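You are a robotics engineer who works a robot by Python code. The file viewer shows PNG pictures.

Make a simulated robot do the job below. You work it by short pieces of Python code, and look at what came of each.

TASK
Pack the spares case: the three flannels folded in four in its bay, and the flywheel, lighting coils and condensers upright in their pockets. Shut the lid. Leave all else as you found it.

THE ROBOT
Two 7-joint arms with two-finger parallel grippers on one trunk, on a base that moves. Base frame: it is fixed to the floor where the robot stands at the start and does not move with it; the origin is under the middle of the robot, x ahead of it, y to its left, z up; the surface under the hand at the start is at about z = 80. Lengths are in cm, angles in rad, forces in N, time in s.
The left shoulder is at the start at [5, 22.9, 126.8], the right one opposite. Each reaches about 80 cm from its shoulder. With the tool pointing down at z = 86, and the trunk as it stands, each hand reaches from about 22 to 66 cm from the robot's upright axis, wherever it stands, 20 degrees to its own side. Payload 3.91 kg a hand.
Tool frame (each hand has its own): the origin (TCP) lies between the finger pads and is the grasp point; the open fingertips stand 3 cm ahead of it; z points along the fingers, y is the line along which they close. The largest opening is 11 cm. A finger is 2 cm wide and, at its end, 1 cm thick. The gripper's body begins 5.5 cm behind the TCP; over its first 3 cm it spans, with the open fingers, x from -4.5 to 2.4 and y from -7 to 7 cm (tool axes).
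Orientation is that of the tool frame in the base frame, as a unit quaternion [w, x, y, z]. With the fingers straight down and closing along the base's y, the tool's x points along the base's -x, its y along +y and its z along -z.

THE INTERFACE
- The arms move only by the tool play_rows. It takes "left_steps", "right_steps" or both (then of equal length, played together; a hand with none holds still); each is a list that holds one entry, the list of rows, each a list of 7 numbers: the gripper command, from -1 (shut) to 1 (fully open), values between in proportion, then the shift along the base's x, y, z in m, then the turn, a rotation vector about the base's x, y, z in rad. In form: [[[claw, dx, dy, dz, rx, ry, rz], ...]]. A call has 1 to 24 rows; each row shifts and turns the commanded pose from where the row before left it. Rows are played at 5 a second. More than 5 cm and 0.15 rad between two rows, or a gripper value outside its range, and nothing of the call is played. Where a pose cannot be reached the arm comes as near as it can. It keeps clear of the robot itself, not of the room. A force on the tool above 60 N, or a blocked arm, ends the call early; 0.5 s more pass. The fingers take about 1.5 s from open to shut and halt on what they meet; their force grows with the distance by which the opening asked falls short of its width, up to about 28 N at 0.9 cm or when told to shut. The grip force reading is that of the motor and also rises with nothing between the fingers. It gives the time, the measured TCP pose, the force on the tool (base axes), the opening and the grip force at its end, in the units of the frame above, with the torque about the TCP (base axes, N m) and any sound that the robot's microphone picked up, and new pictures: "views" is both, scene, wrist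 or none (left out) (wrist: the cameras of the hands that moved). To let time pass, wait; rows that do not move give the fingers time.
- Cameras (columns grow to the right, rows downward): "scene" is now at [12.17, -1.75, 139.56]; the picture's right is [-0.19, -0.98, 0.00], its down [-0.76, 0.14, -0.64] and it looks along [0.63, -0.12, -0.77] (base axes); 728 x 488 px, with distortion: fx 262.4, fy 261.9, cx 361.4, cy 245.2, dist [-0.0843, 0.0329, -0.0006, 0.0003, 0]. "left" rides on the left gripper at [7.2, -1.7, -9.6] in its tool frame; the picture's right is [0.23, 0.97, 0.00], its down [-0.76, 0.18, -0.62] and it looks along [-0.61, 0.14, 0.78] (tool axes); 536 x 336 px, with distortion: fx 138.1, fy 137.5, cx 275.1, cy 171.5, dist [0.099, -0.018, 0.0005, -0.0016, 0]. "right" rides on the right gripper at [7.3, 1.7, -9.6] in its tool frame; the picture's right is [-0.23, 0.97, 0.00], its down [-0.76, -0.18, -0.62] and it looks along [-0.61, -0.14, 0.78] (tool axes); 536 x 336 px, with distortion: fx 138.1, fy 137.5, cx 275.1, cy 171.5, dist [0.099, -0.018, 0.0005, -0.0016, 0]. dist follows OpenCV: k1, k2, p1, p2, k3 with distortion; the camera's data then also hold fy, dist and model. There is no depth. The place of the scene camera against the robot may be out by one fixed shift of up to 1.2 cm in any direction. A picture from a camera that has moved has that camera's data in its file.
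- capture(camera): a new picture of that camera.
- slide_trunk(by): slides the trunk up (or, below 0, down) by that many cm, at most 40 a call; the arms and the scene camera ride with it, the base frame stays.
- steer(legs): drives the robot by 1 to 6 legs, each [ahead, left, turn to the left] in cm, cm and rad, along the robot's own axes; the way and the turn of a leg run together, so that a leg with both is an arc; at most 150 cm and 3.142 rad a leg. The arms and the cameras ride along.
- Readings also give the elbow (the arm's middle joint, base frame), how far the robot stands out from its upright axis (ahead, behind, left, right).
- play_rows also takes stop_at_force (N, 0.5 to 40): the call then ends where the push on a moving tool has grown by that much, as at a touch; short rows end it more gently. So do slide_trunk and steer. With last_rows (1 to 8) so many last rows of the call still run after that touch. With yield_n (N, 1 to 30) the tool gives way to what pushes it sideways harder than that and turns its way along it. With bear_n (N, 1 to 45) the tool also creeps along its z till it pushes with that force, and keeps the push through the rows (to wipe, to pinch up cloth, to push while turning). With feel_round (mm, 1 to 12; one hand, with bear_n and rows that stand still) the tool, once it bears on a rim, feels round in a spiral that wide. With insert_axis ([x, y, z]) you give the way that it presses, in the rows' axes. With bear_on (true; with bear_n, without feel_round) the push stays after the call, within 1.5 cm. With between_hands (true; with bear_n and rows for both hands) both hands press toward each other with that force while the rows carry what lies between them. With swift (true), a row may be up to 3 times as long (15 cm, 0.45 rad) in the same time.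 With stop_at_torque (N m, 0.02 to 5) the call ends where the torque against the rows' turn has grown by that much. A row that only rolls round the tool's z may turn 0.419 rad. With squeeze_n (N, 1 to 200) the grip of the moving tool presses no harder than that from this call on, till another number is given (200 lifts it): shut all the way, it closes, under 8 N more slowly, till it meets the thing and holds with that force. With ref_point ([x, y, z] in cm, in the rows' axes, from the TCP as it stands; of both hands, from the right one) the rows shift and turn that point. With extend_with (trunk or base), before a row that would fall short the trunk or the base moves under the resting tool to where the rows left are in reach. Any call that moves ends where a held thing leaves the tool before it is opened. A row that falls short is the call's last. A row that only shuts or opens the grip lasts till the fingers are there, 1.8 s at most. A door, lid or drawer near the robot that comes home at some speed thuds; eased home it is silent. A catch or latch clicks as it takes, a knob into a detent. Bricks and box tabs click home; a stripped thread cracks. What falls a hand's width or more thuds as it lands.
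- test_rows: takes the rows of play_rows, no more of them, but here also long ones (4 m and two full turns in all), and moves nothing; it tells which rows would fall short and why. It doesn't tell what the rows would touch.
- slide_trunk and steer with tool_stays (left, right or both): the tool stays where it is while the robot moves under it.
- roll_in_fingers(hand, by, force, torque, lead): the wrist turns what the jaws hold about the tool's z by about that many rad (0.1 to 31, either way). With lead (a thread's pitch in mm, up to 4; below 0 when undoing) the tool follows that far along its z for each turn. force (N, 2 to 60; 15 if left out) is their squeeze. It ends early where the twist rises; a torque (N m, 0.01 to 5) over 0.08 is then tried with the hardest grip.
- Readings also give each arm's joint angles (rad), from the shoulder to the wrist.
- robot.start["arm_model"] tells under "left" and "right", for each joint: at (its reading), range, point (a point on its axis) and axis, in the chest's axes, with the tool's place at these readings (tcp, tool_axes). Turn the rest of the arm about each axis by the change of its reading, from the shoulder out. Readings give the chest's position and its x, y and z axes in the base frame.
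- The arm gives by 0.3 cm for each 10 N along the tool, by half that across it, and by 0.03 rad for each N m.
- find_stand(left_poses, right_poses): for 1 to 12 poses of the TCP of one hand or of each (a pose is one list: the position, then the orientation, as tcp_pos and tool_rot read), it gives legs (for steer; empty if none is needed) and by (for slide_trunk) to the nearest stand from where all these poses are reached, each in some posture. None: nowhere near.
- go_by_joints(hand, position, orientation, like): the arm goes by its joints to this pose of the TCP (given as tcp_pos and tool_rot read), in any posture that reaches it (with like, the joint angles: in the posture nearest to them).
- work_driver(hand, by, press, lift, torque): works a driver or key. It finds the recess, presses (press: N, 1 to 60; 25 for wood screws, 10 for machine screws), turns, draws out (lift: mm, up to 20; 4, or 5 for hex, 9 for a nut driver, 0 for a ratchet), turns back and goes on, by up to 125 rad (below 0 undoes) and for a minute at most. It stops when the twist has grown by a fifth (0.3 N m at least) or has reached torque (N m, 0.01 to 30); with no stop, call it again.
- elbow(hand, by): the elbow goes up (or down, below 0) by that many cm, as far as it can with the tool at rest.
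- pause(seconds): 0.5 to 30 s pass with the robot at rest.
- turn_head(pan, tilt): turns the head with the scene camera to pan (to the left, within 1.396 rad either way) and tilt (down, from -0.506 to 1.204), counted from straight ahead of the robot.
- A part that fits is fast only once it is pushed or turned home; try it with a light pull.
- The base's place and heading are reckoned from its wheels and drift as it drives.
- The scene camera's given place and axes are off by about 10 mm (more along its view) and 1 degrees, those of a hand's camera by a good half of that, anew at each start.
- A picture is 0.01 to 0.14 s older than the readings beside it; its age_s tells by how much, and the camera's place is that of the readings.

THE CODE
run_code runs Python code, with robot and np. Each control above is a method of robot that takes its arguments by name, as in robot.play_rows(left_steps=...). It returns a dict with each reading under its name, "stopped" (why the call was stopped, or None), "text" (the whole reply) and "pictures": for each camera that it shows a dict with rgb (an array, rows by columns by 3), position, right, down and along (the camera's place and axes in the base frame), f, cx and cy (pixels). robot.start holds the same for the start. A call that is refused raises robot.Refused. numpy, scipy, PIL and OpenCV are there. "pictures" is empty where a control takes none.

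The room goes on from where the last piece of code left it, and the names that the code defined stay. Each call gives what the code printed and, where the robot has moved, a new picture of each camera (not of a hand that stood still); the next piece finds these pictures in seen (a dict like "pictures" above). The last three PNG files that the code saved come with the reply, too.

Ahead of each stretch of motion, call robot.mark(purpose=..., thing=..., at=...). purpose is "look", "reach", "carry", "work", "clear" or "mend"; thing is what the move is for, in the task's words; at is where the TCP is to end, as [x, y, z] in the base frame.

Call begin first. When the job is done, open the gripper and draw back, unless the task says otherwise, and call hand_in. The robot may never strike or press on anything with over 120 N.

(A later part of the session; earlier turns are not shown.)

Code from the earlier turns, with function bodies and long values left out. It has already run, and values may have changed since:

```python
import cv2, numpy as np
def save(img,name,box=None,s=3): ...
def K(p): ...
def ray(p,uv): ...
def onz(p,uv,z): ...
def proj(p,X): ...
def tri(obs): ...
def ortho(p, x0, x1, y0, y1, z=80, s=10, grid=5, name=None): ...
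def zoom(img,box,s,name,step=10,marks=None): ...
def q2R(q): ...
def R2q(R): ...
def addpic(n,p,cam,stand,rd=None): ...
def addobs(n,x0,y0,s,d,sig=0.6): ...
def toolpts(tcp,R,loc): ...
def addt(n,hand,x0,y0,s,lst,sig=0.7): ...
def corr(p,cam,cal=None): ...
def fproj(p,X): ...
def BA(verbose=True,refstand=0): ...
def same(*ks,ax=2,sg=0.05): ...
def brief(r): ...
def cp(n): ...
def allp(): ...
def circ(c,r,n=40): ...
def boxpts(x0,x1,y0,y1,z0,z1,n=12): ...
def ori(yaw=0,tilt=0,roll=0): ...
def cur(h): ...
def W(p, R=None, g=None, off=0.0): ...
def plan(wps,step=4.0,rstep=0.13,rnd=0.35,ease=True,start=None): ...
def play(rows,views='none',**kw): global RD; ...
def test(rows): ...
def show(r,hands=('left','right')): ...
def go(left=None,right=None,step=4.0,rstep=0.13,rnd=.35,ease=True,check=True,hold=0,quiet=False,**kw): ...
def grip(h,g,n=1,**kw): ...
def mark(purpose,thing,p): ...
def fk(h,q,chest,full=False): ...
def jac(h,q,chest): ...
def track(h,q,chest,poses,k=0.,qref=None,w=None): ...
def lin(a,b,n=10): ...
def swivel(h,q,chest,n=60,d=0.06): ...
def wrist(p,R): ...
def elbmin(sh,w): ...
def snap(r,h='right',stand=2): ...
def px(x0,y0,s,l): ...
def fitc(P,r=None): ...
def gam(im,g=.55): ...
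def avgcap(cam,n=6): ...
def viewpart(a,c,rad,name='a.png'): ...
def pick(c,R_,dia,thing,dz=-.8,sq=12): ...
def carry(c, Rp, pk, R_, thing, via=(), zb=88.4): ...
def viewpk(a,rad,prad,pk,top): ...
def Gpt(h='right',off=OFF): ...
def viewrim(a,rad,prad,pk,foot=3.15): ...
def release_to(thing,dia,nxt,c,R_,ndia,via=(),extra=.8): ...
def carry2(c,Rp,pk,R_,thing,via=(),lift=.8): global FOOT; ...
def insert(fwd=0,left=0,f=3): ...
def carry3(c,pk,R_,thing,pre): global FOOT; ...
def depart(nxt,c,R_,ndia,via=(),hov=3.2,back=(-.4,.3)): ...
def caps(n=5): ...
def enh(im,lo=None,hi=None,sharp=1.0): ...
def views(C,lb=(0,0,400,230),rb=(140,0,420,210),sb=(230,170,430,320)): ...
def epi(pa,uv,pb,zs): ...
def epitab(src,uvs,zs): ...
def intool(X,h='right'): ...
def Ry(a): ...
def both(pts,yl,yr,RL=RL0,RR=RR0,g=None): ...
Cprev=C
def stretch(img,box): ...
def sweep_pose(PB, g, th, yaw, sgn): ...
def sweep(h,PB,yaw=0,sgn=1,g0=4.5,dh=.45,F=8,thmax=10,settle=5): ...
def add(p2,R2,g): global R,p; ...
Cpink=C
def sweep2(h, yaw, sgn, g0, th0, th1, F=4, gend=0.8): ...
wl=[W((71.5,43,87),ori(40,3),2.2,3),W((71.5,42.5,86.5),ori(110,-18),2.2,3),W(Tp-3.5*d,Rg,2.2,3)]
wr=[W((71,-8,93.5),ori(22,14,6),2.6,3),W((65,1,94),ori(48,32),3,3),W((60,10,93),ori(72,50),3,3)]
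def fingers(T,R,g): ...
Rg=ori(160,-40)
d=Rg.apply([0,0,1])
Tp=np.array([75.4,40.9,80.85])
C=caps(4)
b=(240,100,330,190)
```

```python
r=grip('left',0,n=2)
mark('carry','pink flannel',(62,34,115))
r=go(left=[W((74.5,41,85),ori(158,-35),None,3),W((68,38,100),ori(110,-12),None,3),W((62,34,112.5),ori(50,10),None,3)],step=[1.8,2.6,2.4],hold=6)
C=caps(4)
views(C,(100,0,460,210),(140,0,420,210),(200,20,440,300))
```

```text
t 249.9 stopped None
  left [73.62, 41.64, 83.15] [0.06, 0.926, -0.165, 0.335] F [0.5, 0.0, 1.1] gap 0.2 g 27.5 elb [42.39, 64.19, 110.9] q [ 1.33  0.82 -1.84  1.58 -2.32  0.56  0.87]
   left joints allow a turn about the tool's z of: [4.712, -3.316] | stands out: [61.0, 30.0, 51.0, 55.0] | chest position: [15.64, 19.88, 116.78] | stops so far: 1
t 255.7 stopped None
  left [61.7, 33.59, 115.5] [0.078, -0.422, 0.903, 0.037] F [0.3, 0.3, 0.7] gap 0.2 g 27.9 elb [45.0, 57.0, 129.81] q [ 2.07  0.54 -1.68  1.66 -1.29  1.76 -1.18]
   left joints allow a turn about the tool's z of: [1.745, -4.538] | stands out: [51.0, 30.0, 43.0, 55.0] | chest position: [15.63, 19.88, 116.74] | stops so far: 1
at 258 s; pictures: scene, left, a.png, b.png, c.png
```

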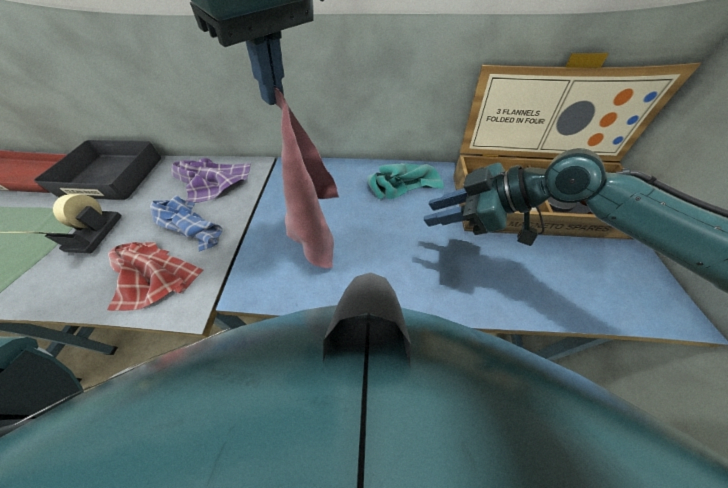

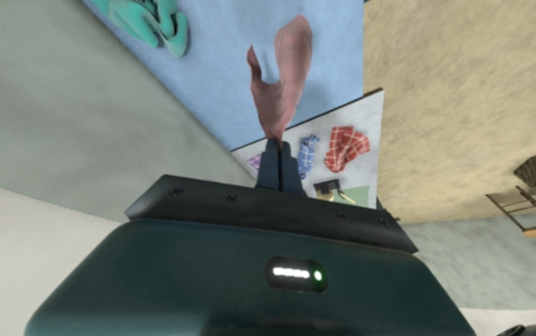

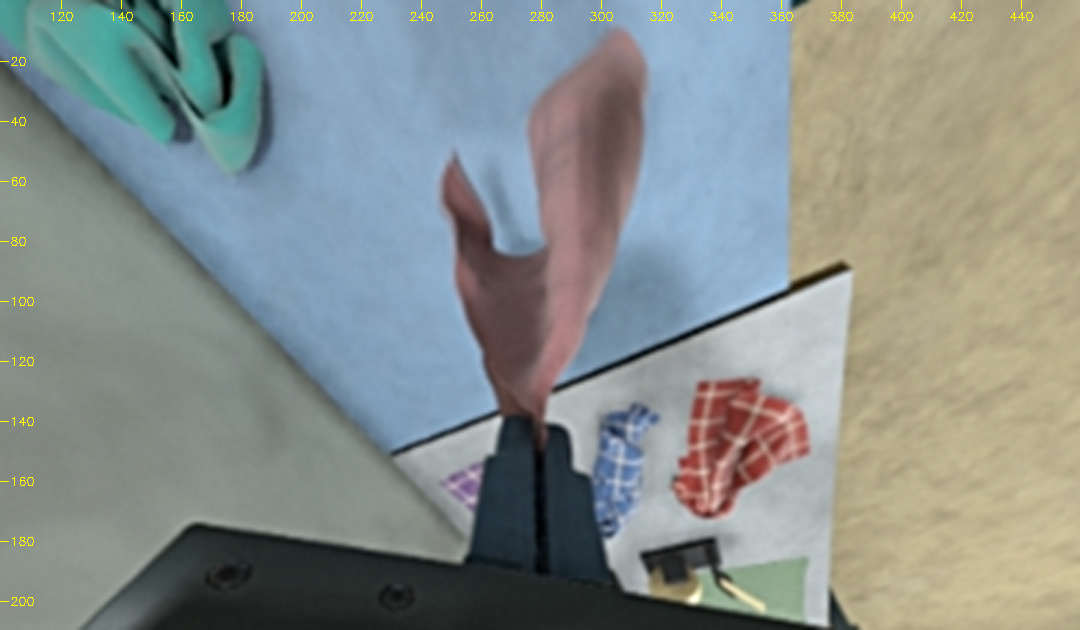

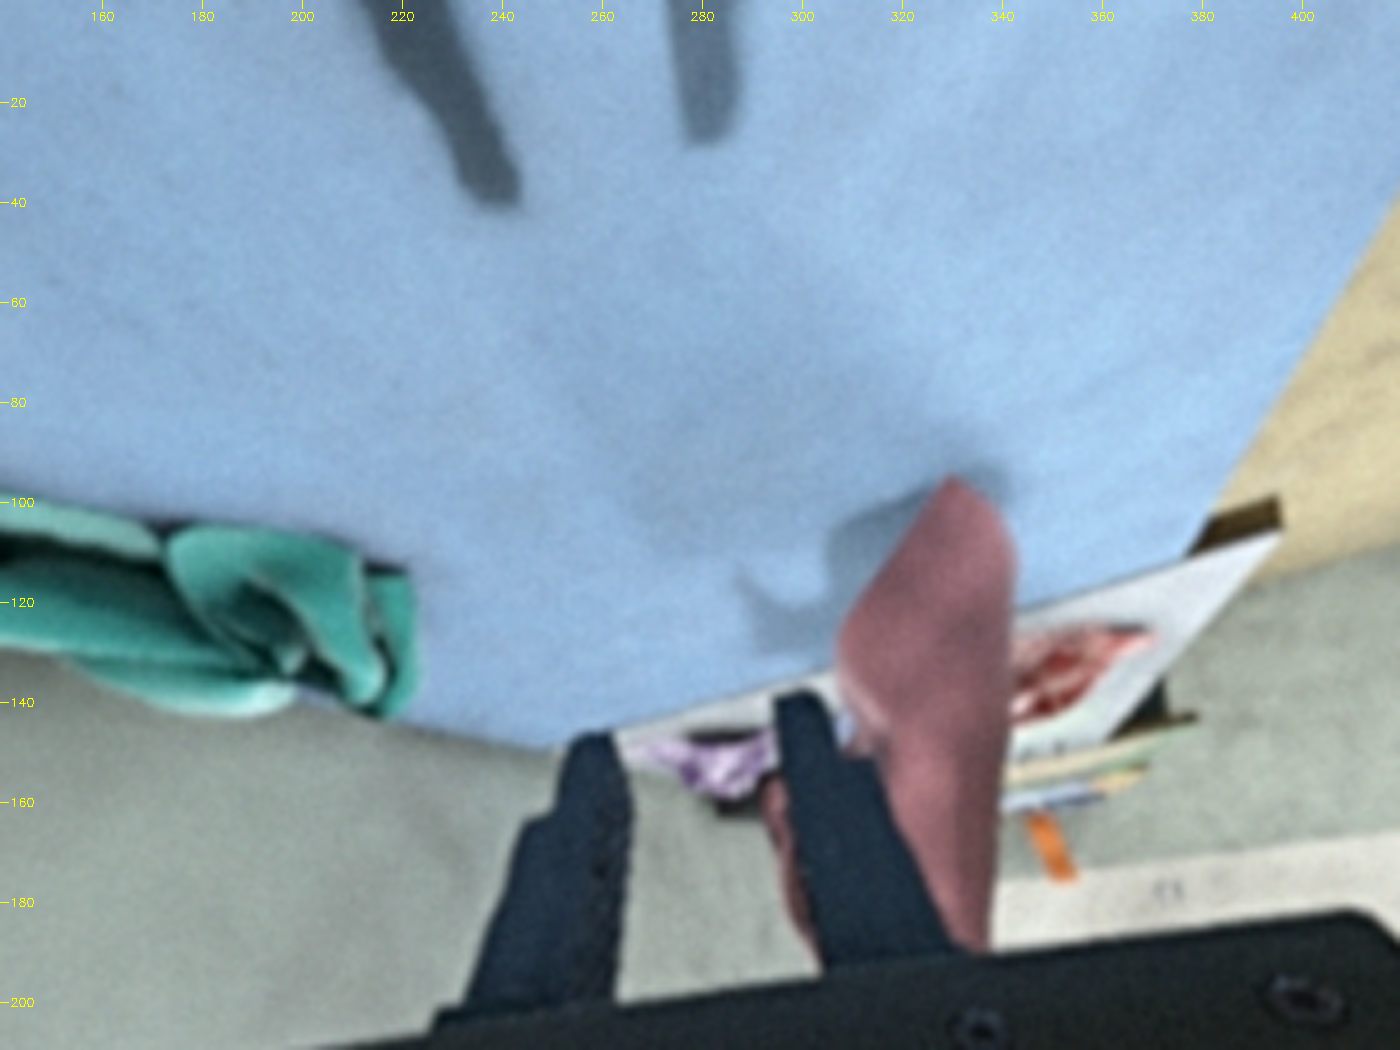

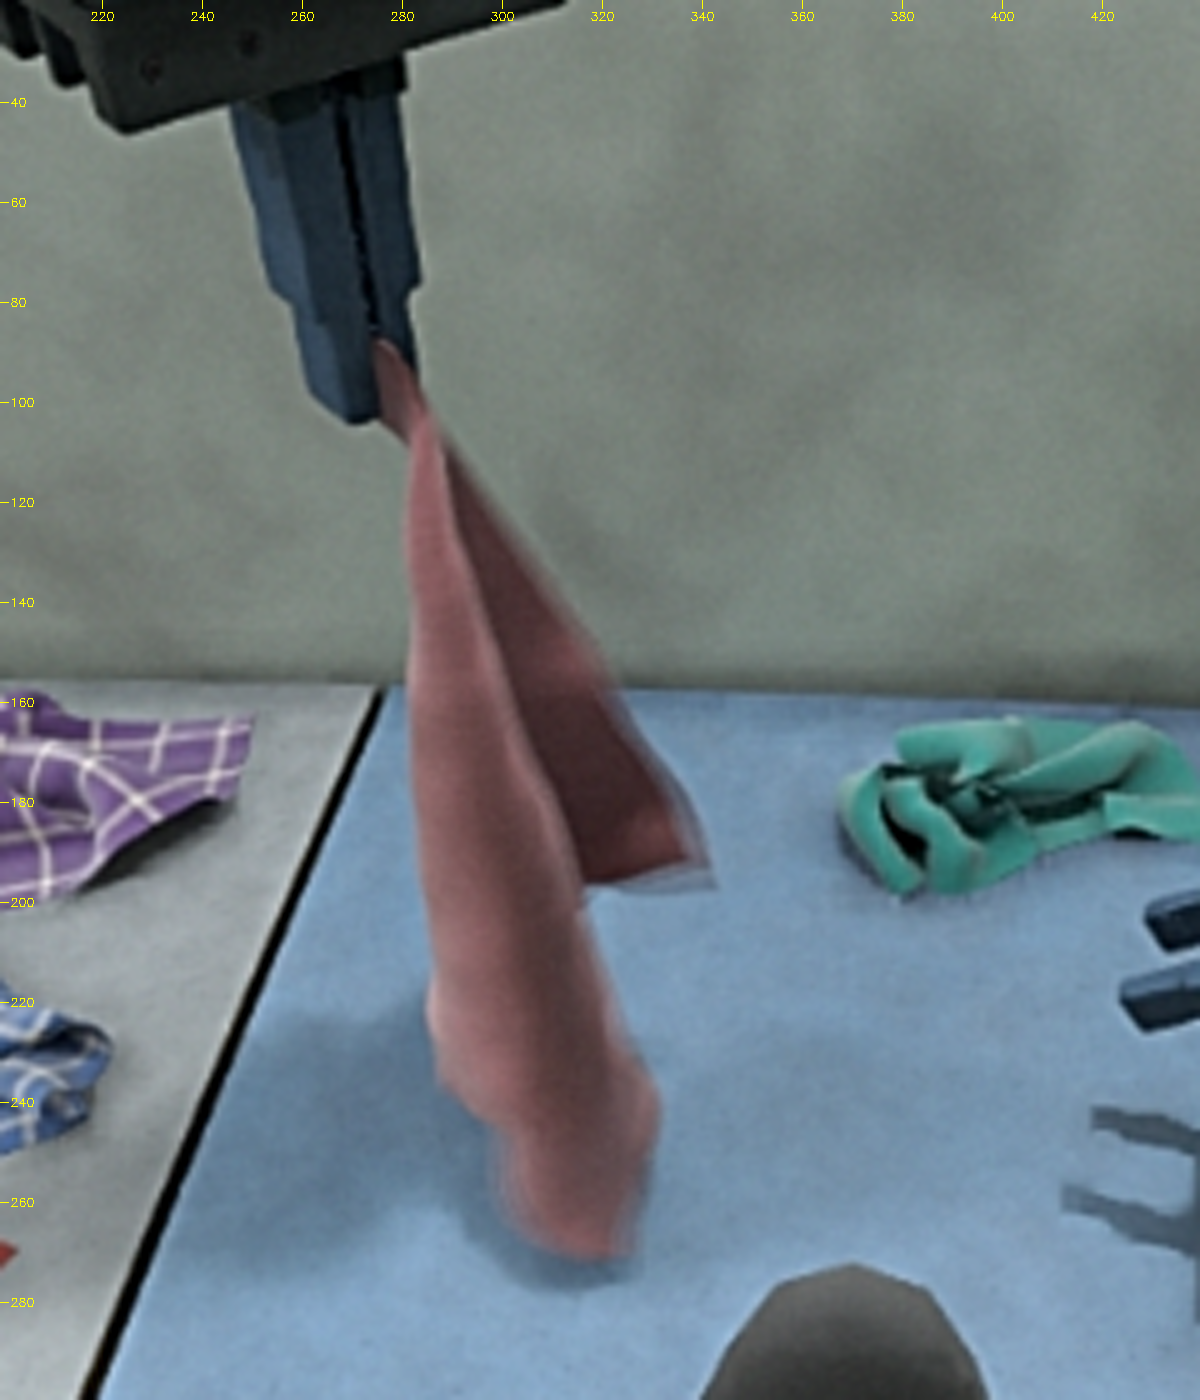

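```python
import time
time.sleep(2.0)
C=caps(2)
b=(230,0,330,160);zoom(gam(enh(C['left']['rgb'],sharp=.5)) if True else 0,b,8,'a.png',10)
b=(270,80,370,200);zoom(gam(enh(C['right']['rgb'],sharp=.5)),b,10,'b.png',10)
b=(255,70,365,290);zoom(gam(enh(C['scene']['rgb'],sharp=.5)),b,6,'c.png',10)
```

```text
at 260 s; pictures: a.png, b.png, c.png
```

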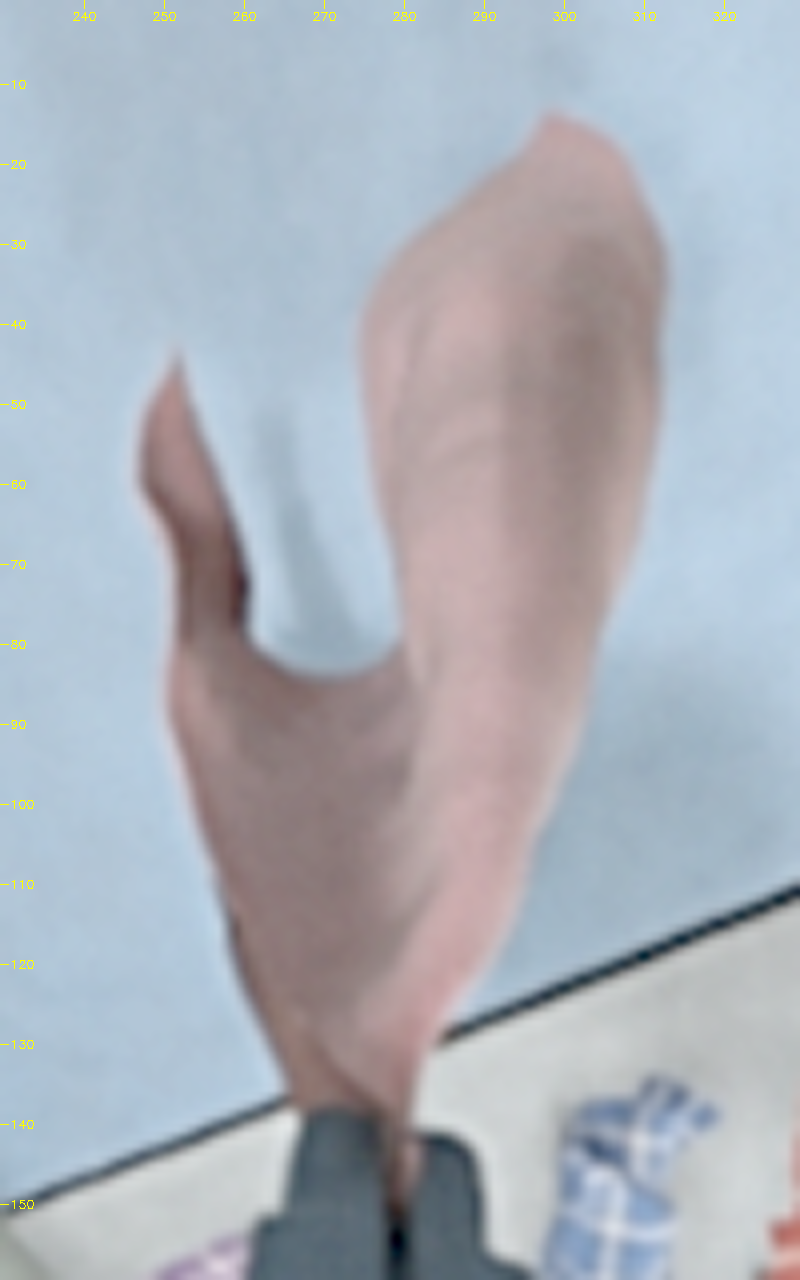

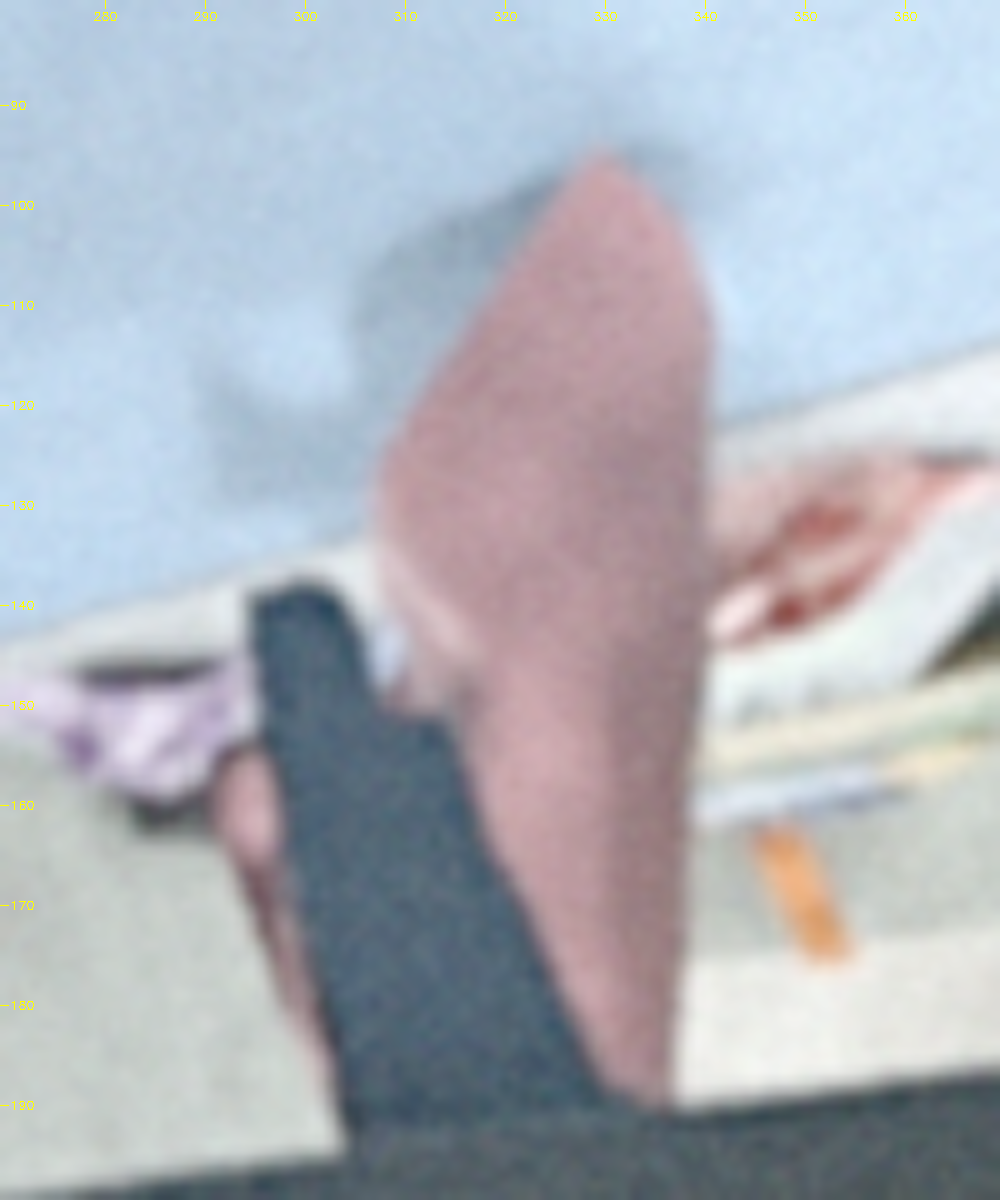

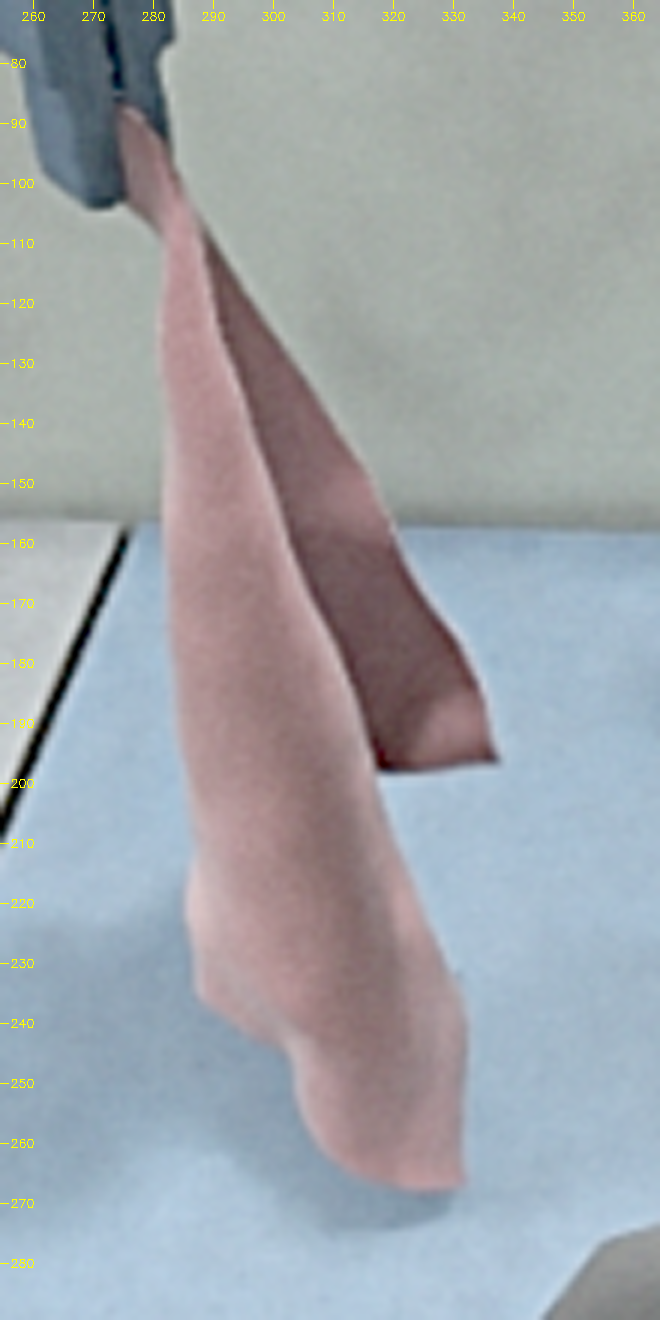

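```python
C=caps(1)
b=(235,20,295,110);zoom(gam(enh(C['left']['rgb'],sharp=.5)),b,12,'a.png',5)
b=(295,140,355,210);zoom(gam(enh(C['scene']['rgb'],sharp=.5)),b,14,'b.png',5)
X,e=tri([(C['scene'],(337.5,196.5)),(C['left'],(252,42))]);print(X,e,np.linalg.norm(X-Gpt('left',3)),fproj(C['right'],X))
print('bottom',tri([(C['scene'],(332,267)),(C['left'],(298,13)),(C['right'],(329.5,94))]))
for uv in [(335,185),(331,175),(320,158),(328,197.5),(318,198)]:
    print(uv)
    for z in (89,91,93,95,97,99):
        Y=onz(C['scene'],uv,z);print('  ',np.round(Y,1),np.round(fproj(C['left'],Y),0),np.round(fproj(C['right'],Y),0))
```

```text
[63.834 27.052 92.72 ] [0.1418283798952291, 0.14182837989521083] 21.08037266496755 [[296.552 160.409]]
bottom (array([55.405, 28.448, 80.535]), [0.4200817010182386, 0.5062325401069188, 0.24418504123846513])
(335, 185)
   [71.2 28.9 89. ] [[231.  73.]] [[270. 152.]]
   [69.  28.5 91. ] [[236.  68.]] [[278. 158.]]
   [66.8 28.  93. ] [[242.  61.]] [[286. 164.]]
   [64.6 27.5 95. ] [[249.  53.]] [[296. 171.]]
   [62.3 27.1 97. ] [[257.  42.]] [[306. 178.]]
   [60.1 26.6 99. ] [[268.  28.]] [[318. 187.]]
(331, 175)
   [74.6 30.2 89. ] [[224.  88.]] [[262. 155.]]
   [72.2 29.7 91. ] [[228.  83.]] [[269. 161.]]
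   [69.8 29.2 93. ] [[233.  78.]] [[277. 166.]]
   [67.4 28.7 95. ] [[239.  71.]] [[286. 173.]]
   [65.  28.1 97. ] [[246.  62.]] [[296. 180.]]
   [62.7 27.6 99. ] [[255.  51.]] [[307. 187.]]
(320, 158)
   [81.  33.8 89. ] [[215. 114.]] [[251. 160.]]
   [78.3 33.1 91. ] [[219. 111.]] [[258. 165.]]
   [75.6 32.4 93. ] [[223. 107.]] [[265. 170.]]
   [72.9 31.7 95. ] [[227. 102.]] [[273. 175.]]
   [70.1 31.  97. ] [[233.  97.]] [[282. 181.]]
   [67.4 30.3 99. ] [[240.  89.]] [[291. 188.]]
(328, 197.5)
   [67.2 30.  89. ] [[250.  69.]] [[285. 149.]]
   [65.2 29.5 91. ] [[255.  63.]] [[293. 155.]]
   [63.2 29.  93. ] [[262.  55.]] [[302. 161.]]
   [61.2 28.4 95. ] [[270.  46.]] [[312. 168.]]
   [59.1 27.9 97. ] [[280.  35.]] [[322. 176.]]
   [57.1 27.4 99. ] [[293.  20.]] [[334. 184.]]
(318, 198)
   [67.  32.1 89. ] [[257.  80.]] [[289. 150.]]
   [65.  31.5 91. ] [[262.  74.]] [[297. 155.]]
   [63.  30.9 93. ] [[269.  68.]] [[305. 161.]]
   [61.  30.3 95. ] [[277.  60.]] [[314. 168.]]
   [59.  29.7 97. ] [[286.  50.]] [[324. 175.]]
   [57. 29. 99.] [[299.  37.]] [[336. 183.]]
at 260 s; pictures: a.png, b.png
```

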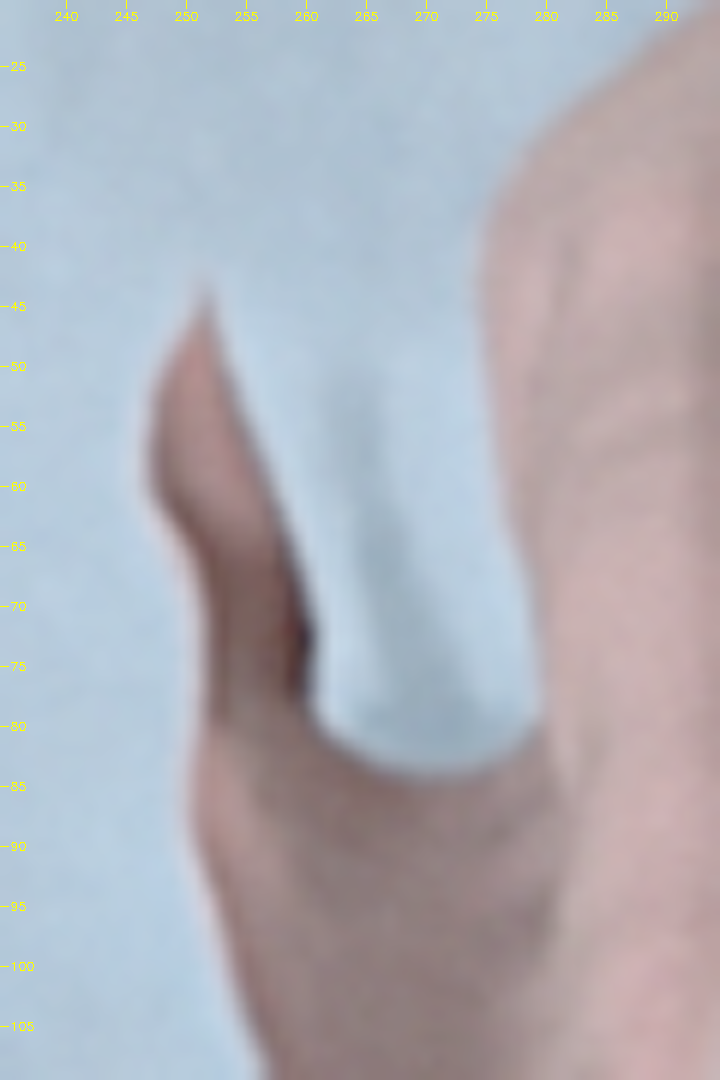

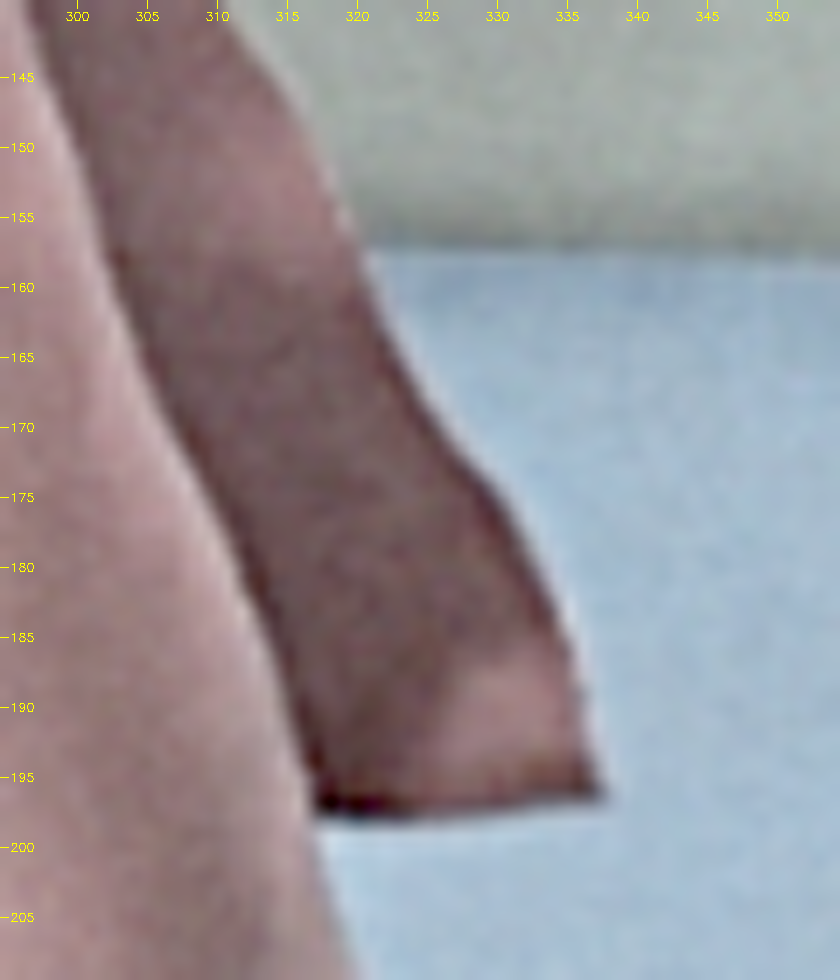

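```python
Rg=ori(72,68);d=Rg.apply([0,0,1]);Tp=np.array([64.4,28.8,92.6])
mark('reach','pink flannel',Tp-6.6*d)
r=go(right=[W(Tp-3.6*d,Rg,3,3)],step=2.5,hold=1)
C=caps(2)
b=(230,90,350,200);zoom(gam(enh(C['right']['rgb'],sharp=.5)),b,9,'a.png',10,marks=[fproj(C['right'],X)])
b=(215,0,315,110);zoom(gam(enh(C['left']['rgb'],sharp=.5)),b,9,'b.png',10,marks=[fproj(C['left'],X)])
b=(295,150,385,230);zoom(gam(enh(C['scene']['rgb'],sharp=.5)),b,12,'c.png',10,marks=[fproj(C['scene'],X)])
```

```text
t 262.5 stopped None
  right [62.5, 23.0, 94.99] [0.452, -0.489, 0.668, 0.332] F [-1.7, -3.6, -1.6] gap 3.07 g 0.1 elb [39.99, -18.1, 97.6] q [ 0.75  0.56 -1.01  1.82  1.35 -0.62 -0.45]
   right joints allow a turn about the tool's z of: [3.84, -2.618] | stands out: [51.0, 30.0, 43.0, 45.0] | chest position: [15.63, 19.88, 116.75] | stops so far: 1
at 263 s; pictures: scene, right, a.png, b.png, c.png
```

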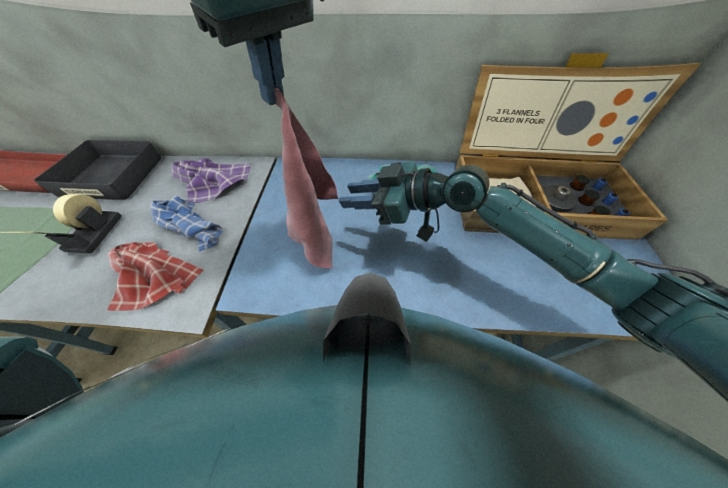

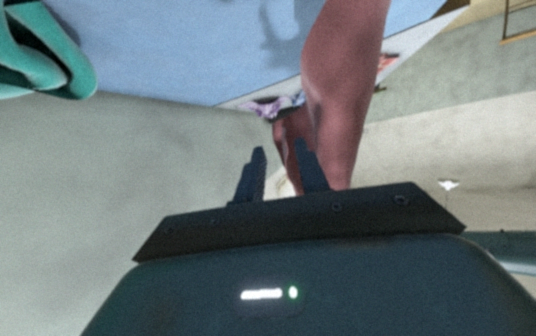

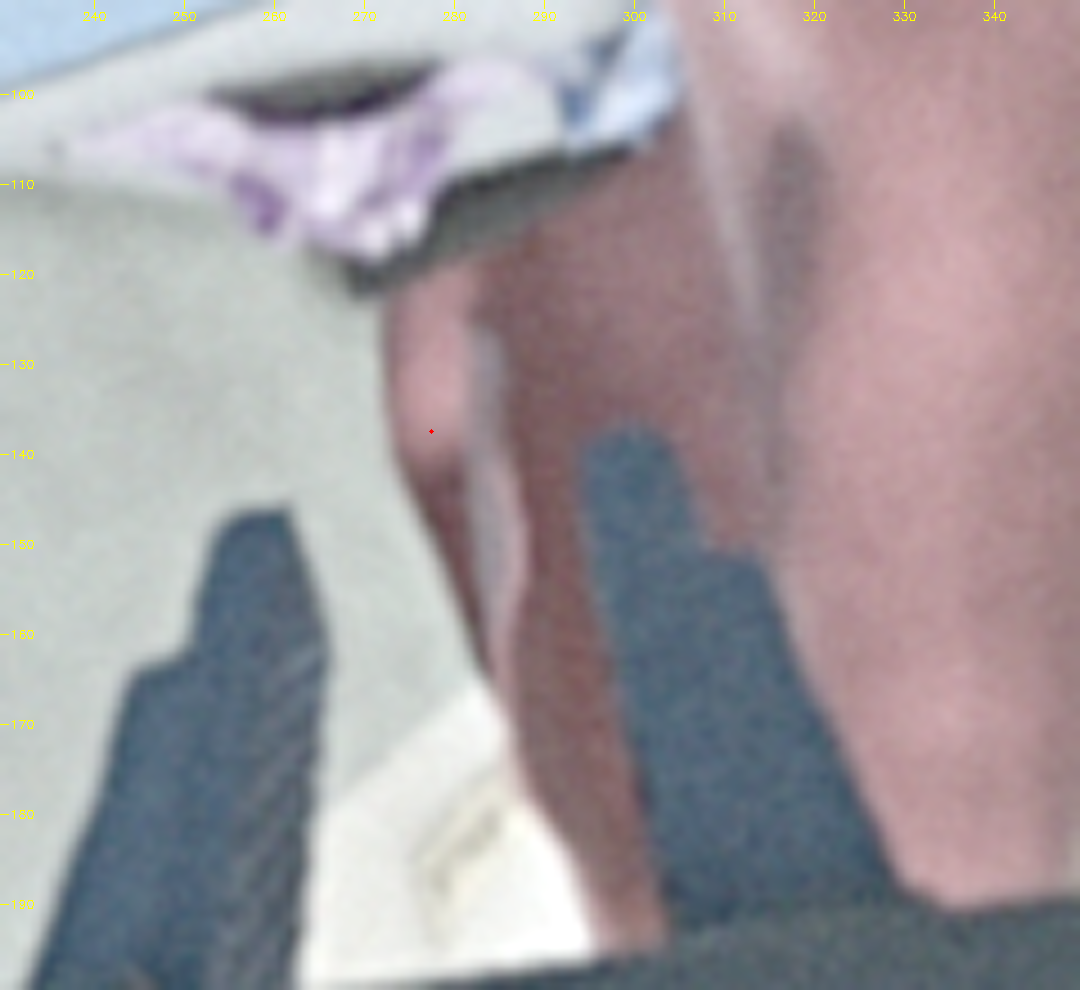

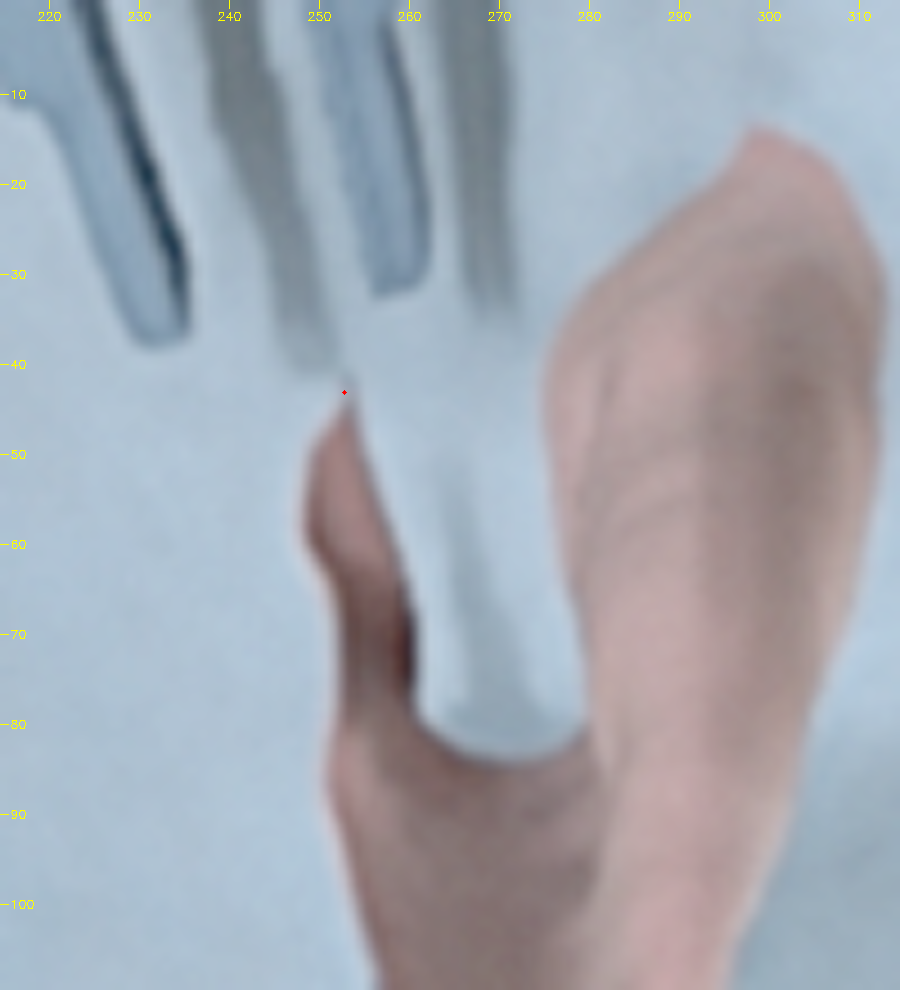

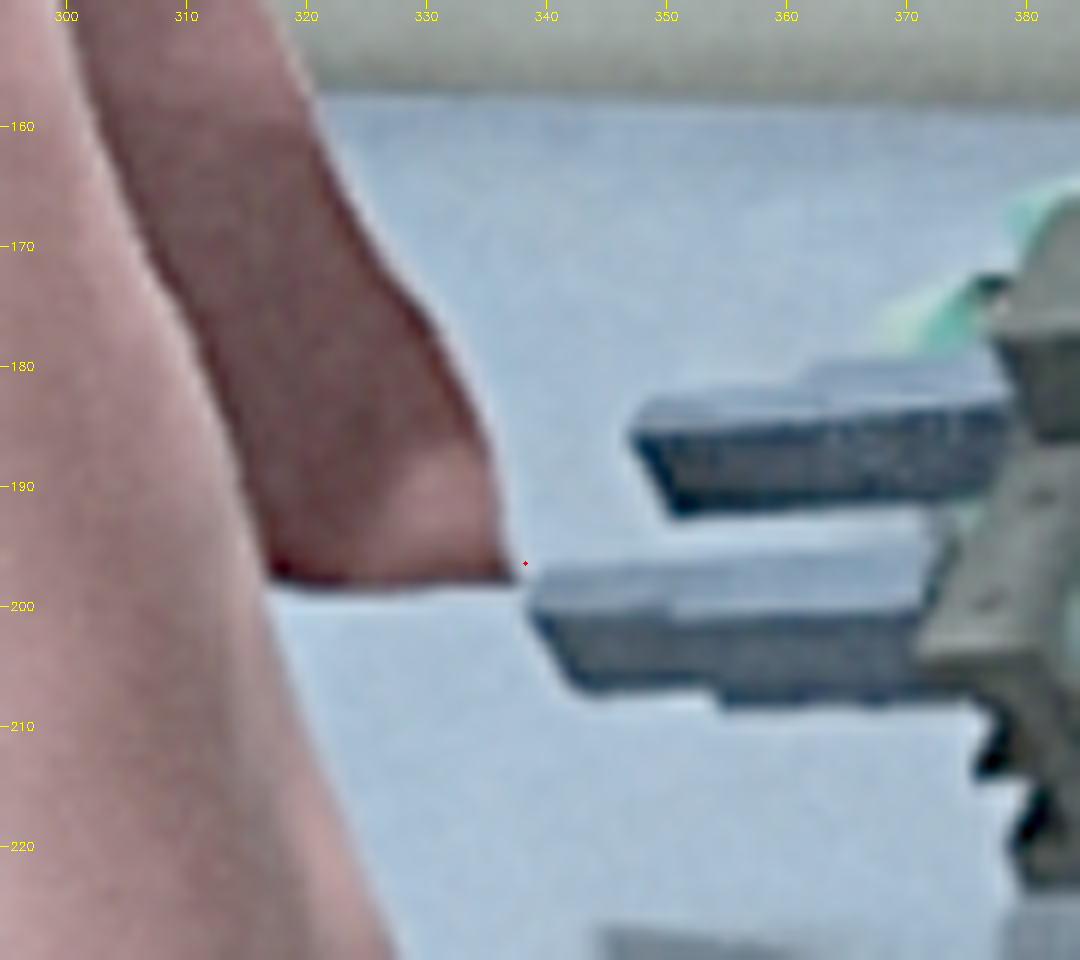

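```python
S_=(C['scene'],(337.6,198));L_=(C['left'],(253.6,41));R_=(C['right'],(284,125.5))
for s in ([S_,L_,R_],[S_,R_],[L_,R_],[S_,L_]):
    X,e=tri(s);print(X,np.round(e,2),intool(X,'right'))
# the right fingers as the other cameras see them
p,R=cur('right')
for nm,q in (('far',[-1,-1.53,3]),('near',[-1,1.53,3]),('far low',[1,-1.53,3]),('near low',[1,1.53,3])):
    Y=p+R.apply(q);print(nm,Y,fproj(C['left'],Y),fproj(C['scene'],Y))
```

```text
[63.469 27.161 92.027] [0.44 0.31 0.66] [1.172 0.325 5.055]
[63.354 27.315 92.028] [0.53 0.53] [1.13  0.481 5.158]
[63.323 27.097 91.755] [0.45 0.45] [1.464 0.444 5.059]
[63.569 27.043 92.57 ] [0.12 0.12] [0.698 0.195 4.777]
far [64.91  25.55  94.804] [[238.788  37.065]] [[345.656 184.744]]
near [61.992 26.471 94.808] [[258.657  32.436]] [[339.274 195.33 ]]
far low [64.684 24.843 92.946] [[239.454  28.073]] [[349.765 192.776]]
near low [61.766 25.765 92.951] [[258.84   23.324]] [[343.692 203.364]]
at 263 s; pictures: none, as the robot has not moved
```

```python
Tp=np.array([63.9,28.9,92.15])
mark('reach','pink flannel',Tp-3*d)
r=go(right=[W(Tp-2.2*d,Rg,3,3),W(Tp,Rg,3,3)],step=1.3,quiet=True)
C=caps(2)
b=(230,90,350,200);zoom(gam(enh(C['right']['rgb'],sharp=.5)),b,9,'a.png',10)
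b=(215,0,315,110);zoom(gam(enh(C['left']['rgb'],sharp=.5)),b,9,'b.png',10)
b=(295,150,385,230);zoom(gam(enh(C['scene']['rgb'],sharp=.5)),b,12,'c.png',10)
```

```text
at 264 s; pictures: scene, right, a.png, b.png, c.png
```

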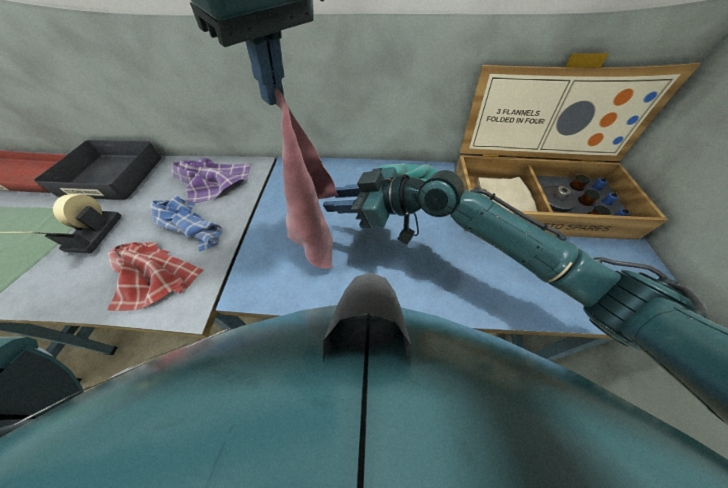

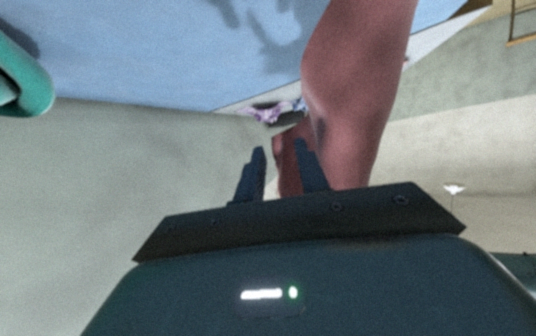

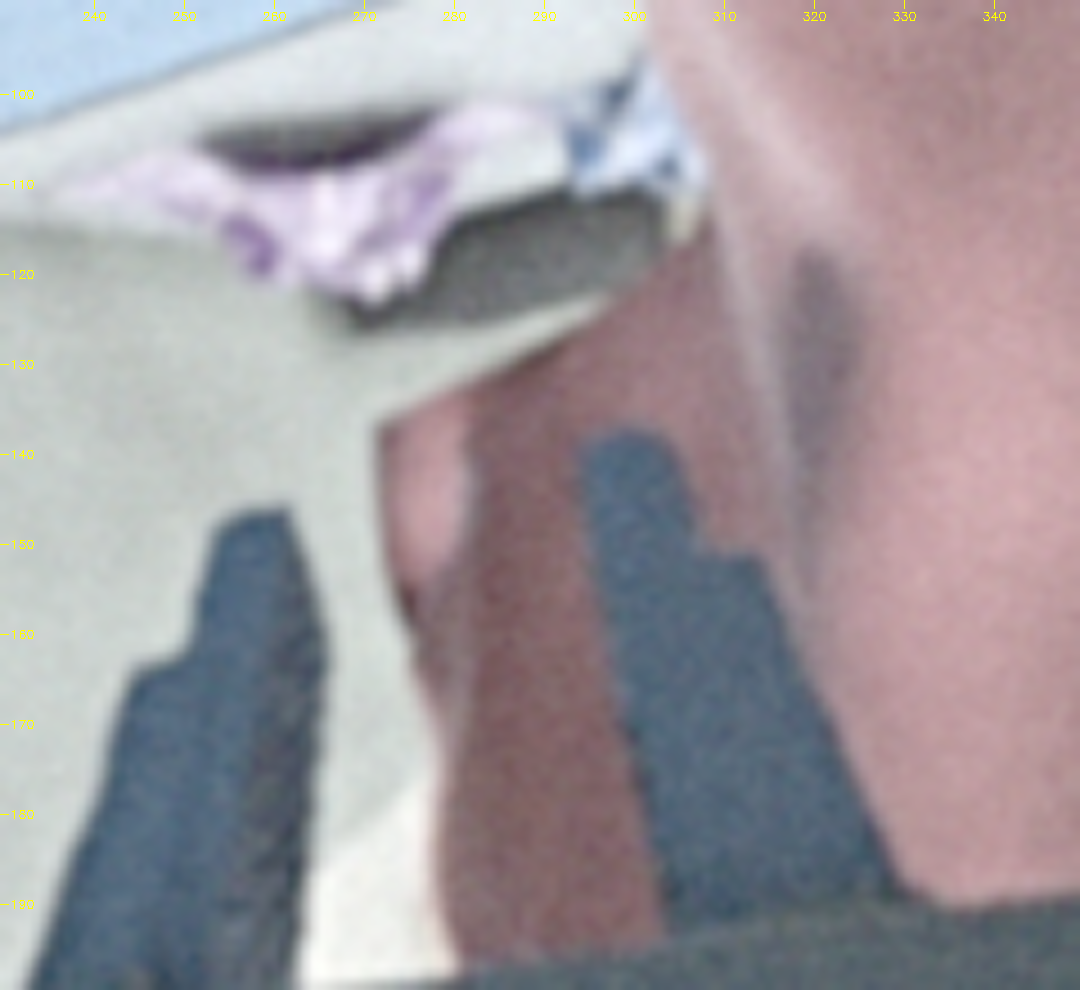

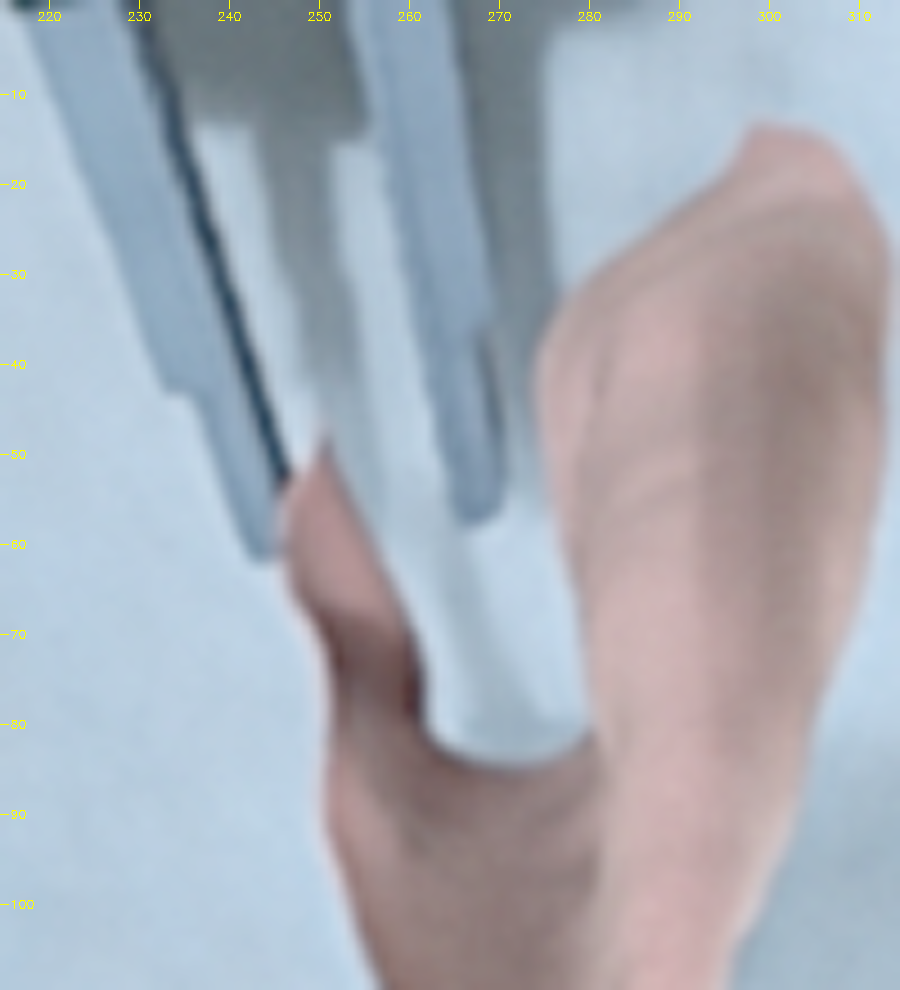

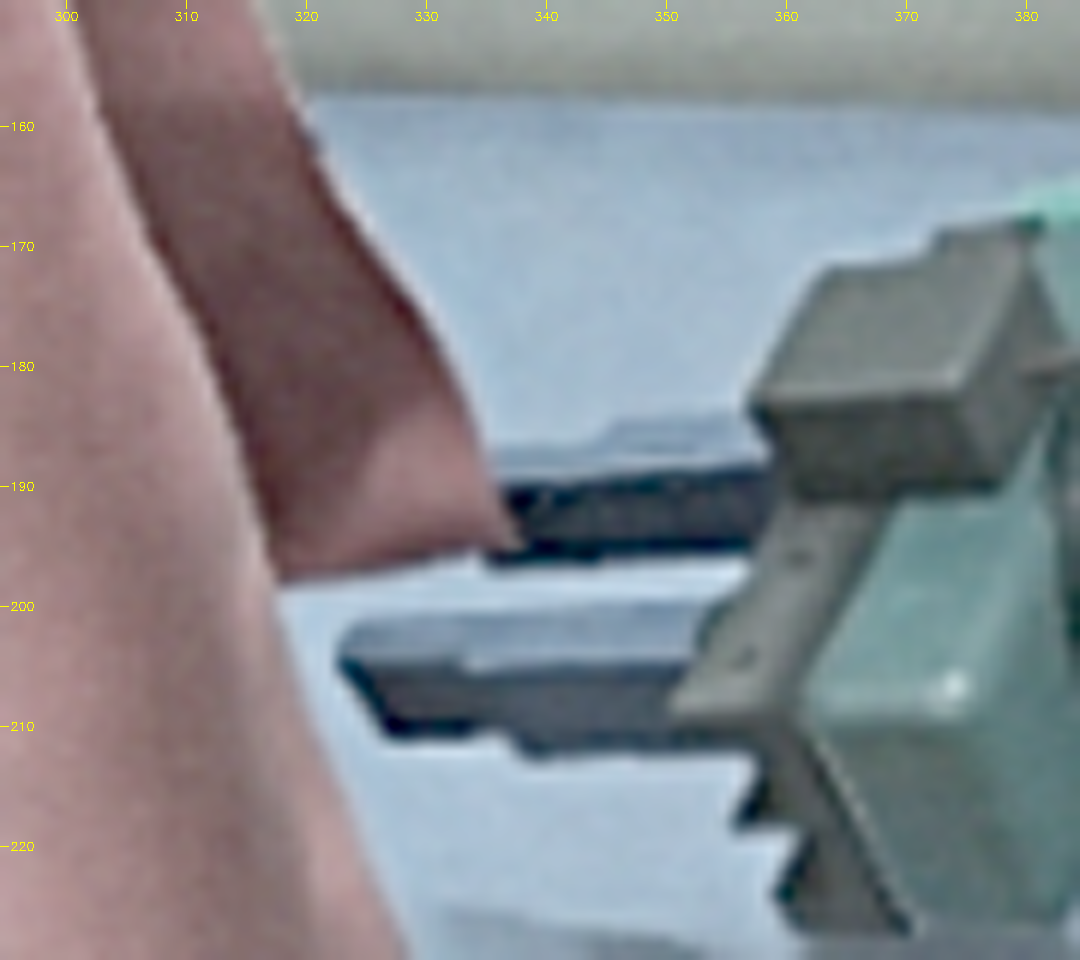

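```python
X,e=tri([(C['scene'],(338,195)),(C['left'],(250.5+2,47))]);print(X,e,intool(X,'right'))
u=-Rg.apply([1,0,0]);Tp=Tp+0.35*d+0.65*u+Rg.apply([0,-.3,0])
mark('reach','pink flannel',Tp-3*d)
r=go(right=[W(Tp,Rg,2.2,3)],quiet=True)
r=grip('right',0,n=2)
C=caps(2)
b=(230,90,350,200);zoom(gam(enh(C['right']['rgb'],sharp=.5)),b,9,'a.png',10)
b=(215,0,315,110);zoom(gam(enh(C['left']['rgb'],sharp=.5)),b,9,'b.png',10)
b=(295,150,385,230);zoom(gam(enh(C['scene']['rgb'],sharp=.5)),b,12,'c.png',10)
```

```text
[64.14  27.274 92.775] [0.14912982729012753, 0.14912982729014165] [-0.012 -0.779  1.388]
t 265.6 stopped None
  right [63.5, 26.63, 93.8] [0.453, -0.487, 0.67, 0.331] F [-1.9, -3.1, -1.9] gap 0.2 g 27.5 elb [41.29, -14.71, 96.71] q [ 0.77  0.44 -1.05  1.73  1.26 -0.61 -0.41]
   right joints allow a turn about the tool's z of: [3.84, -6.109] | stands out: [52.0, 30.0, 43.0, 42.0] | chest position: [15.63, 19.88, 116.75] | stops so far: 1
at 266 s; pictures: scene, right, a.png, b.png, c.png
```

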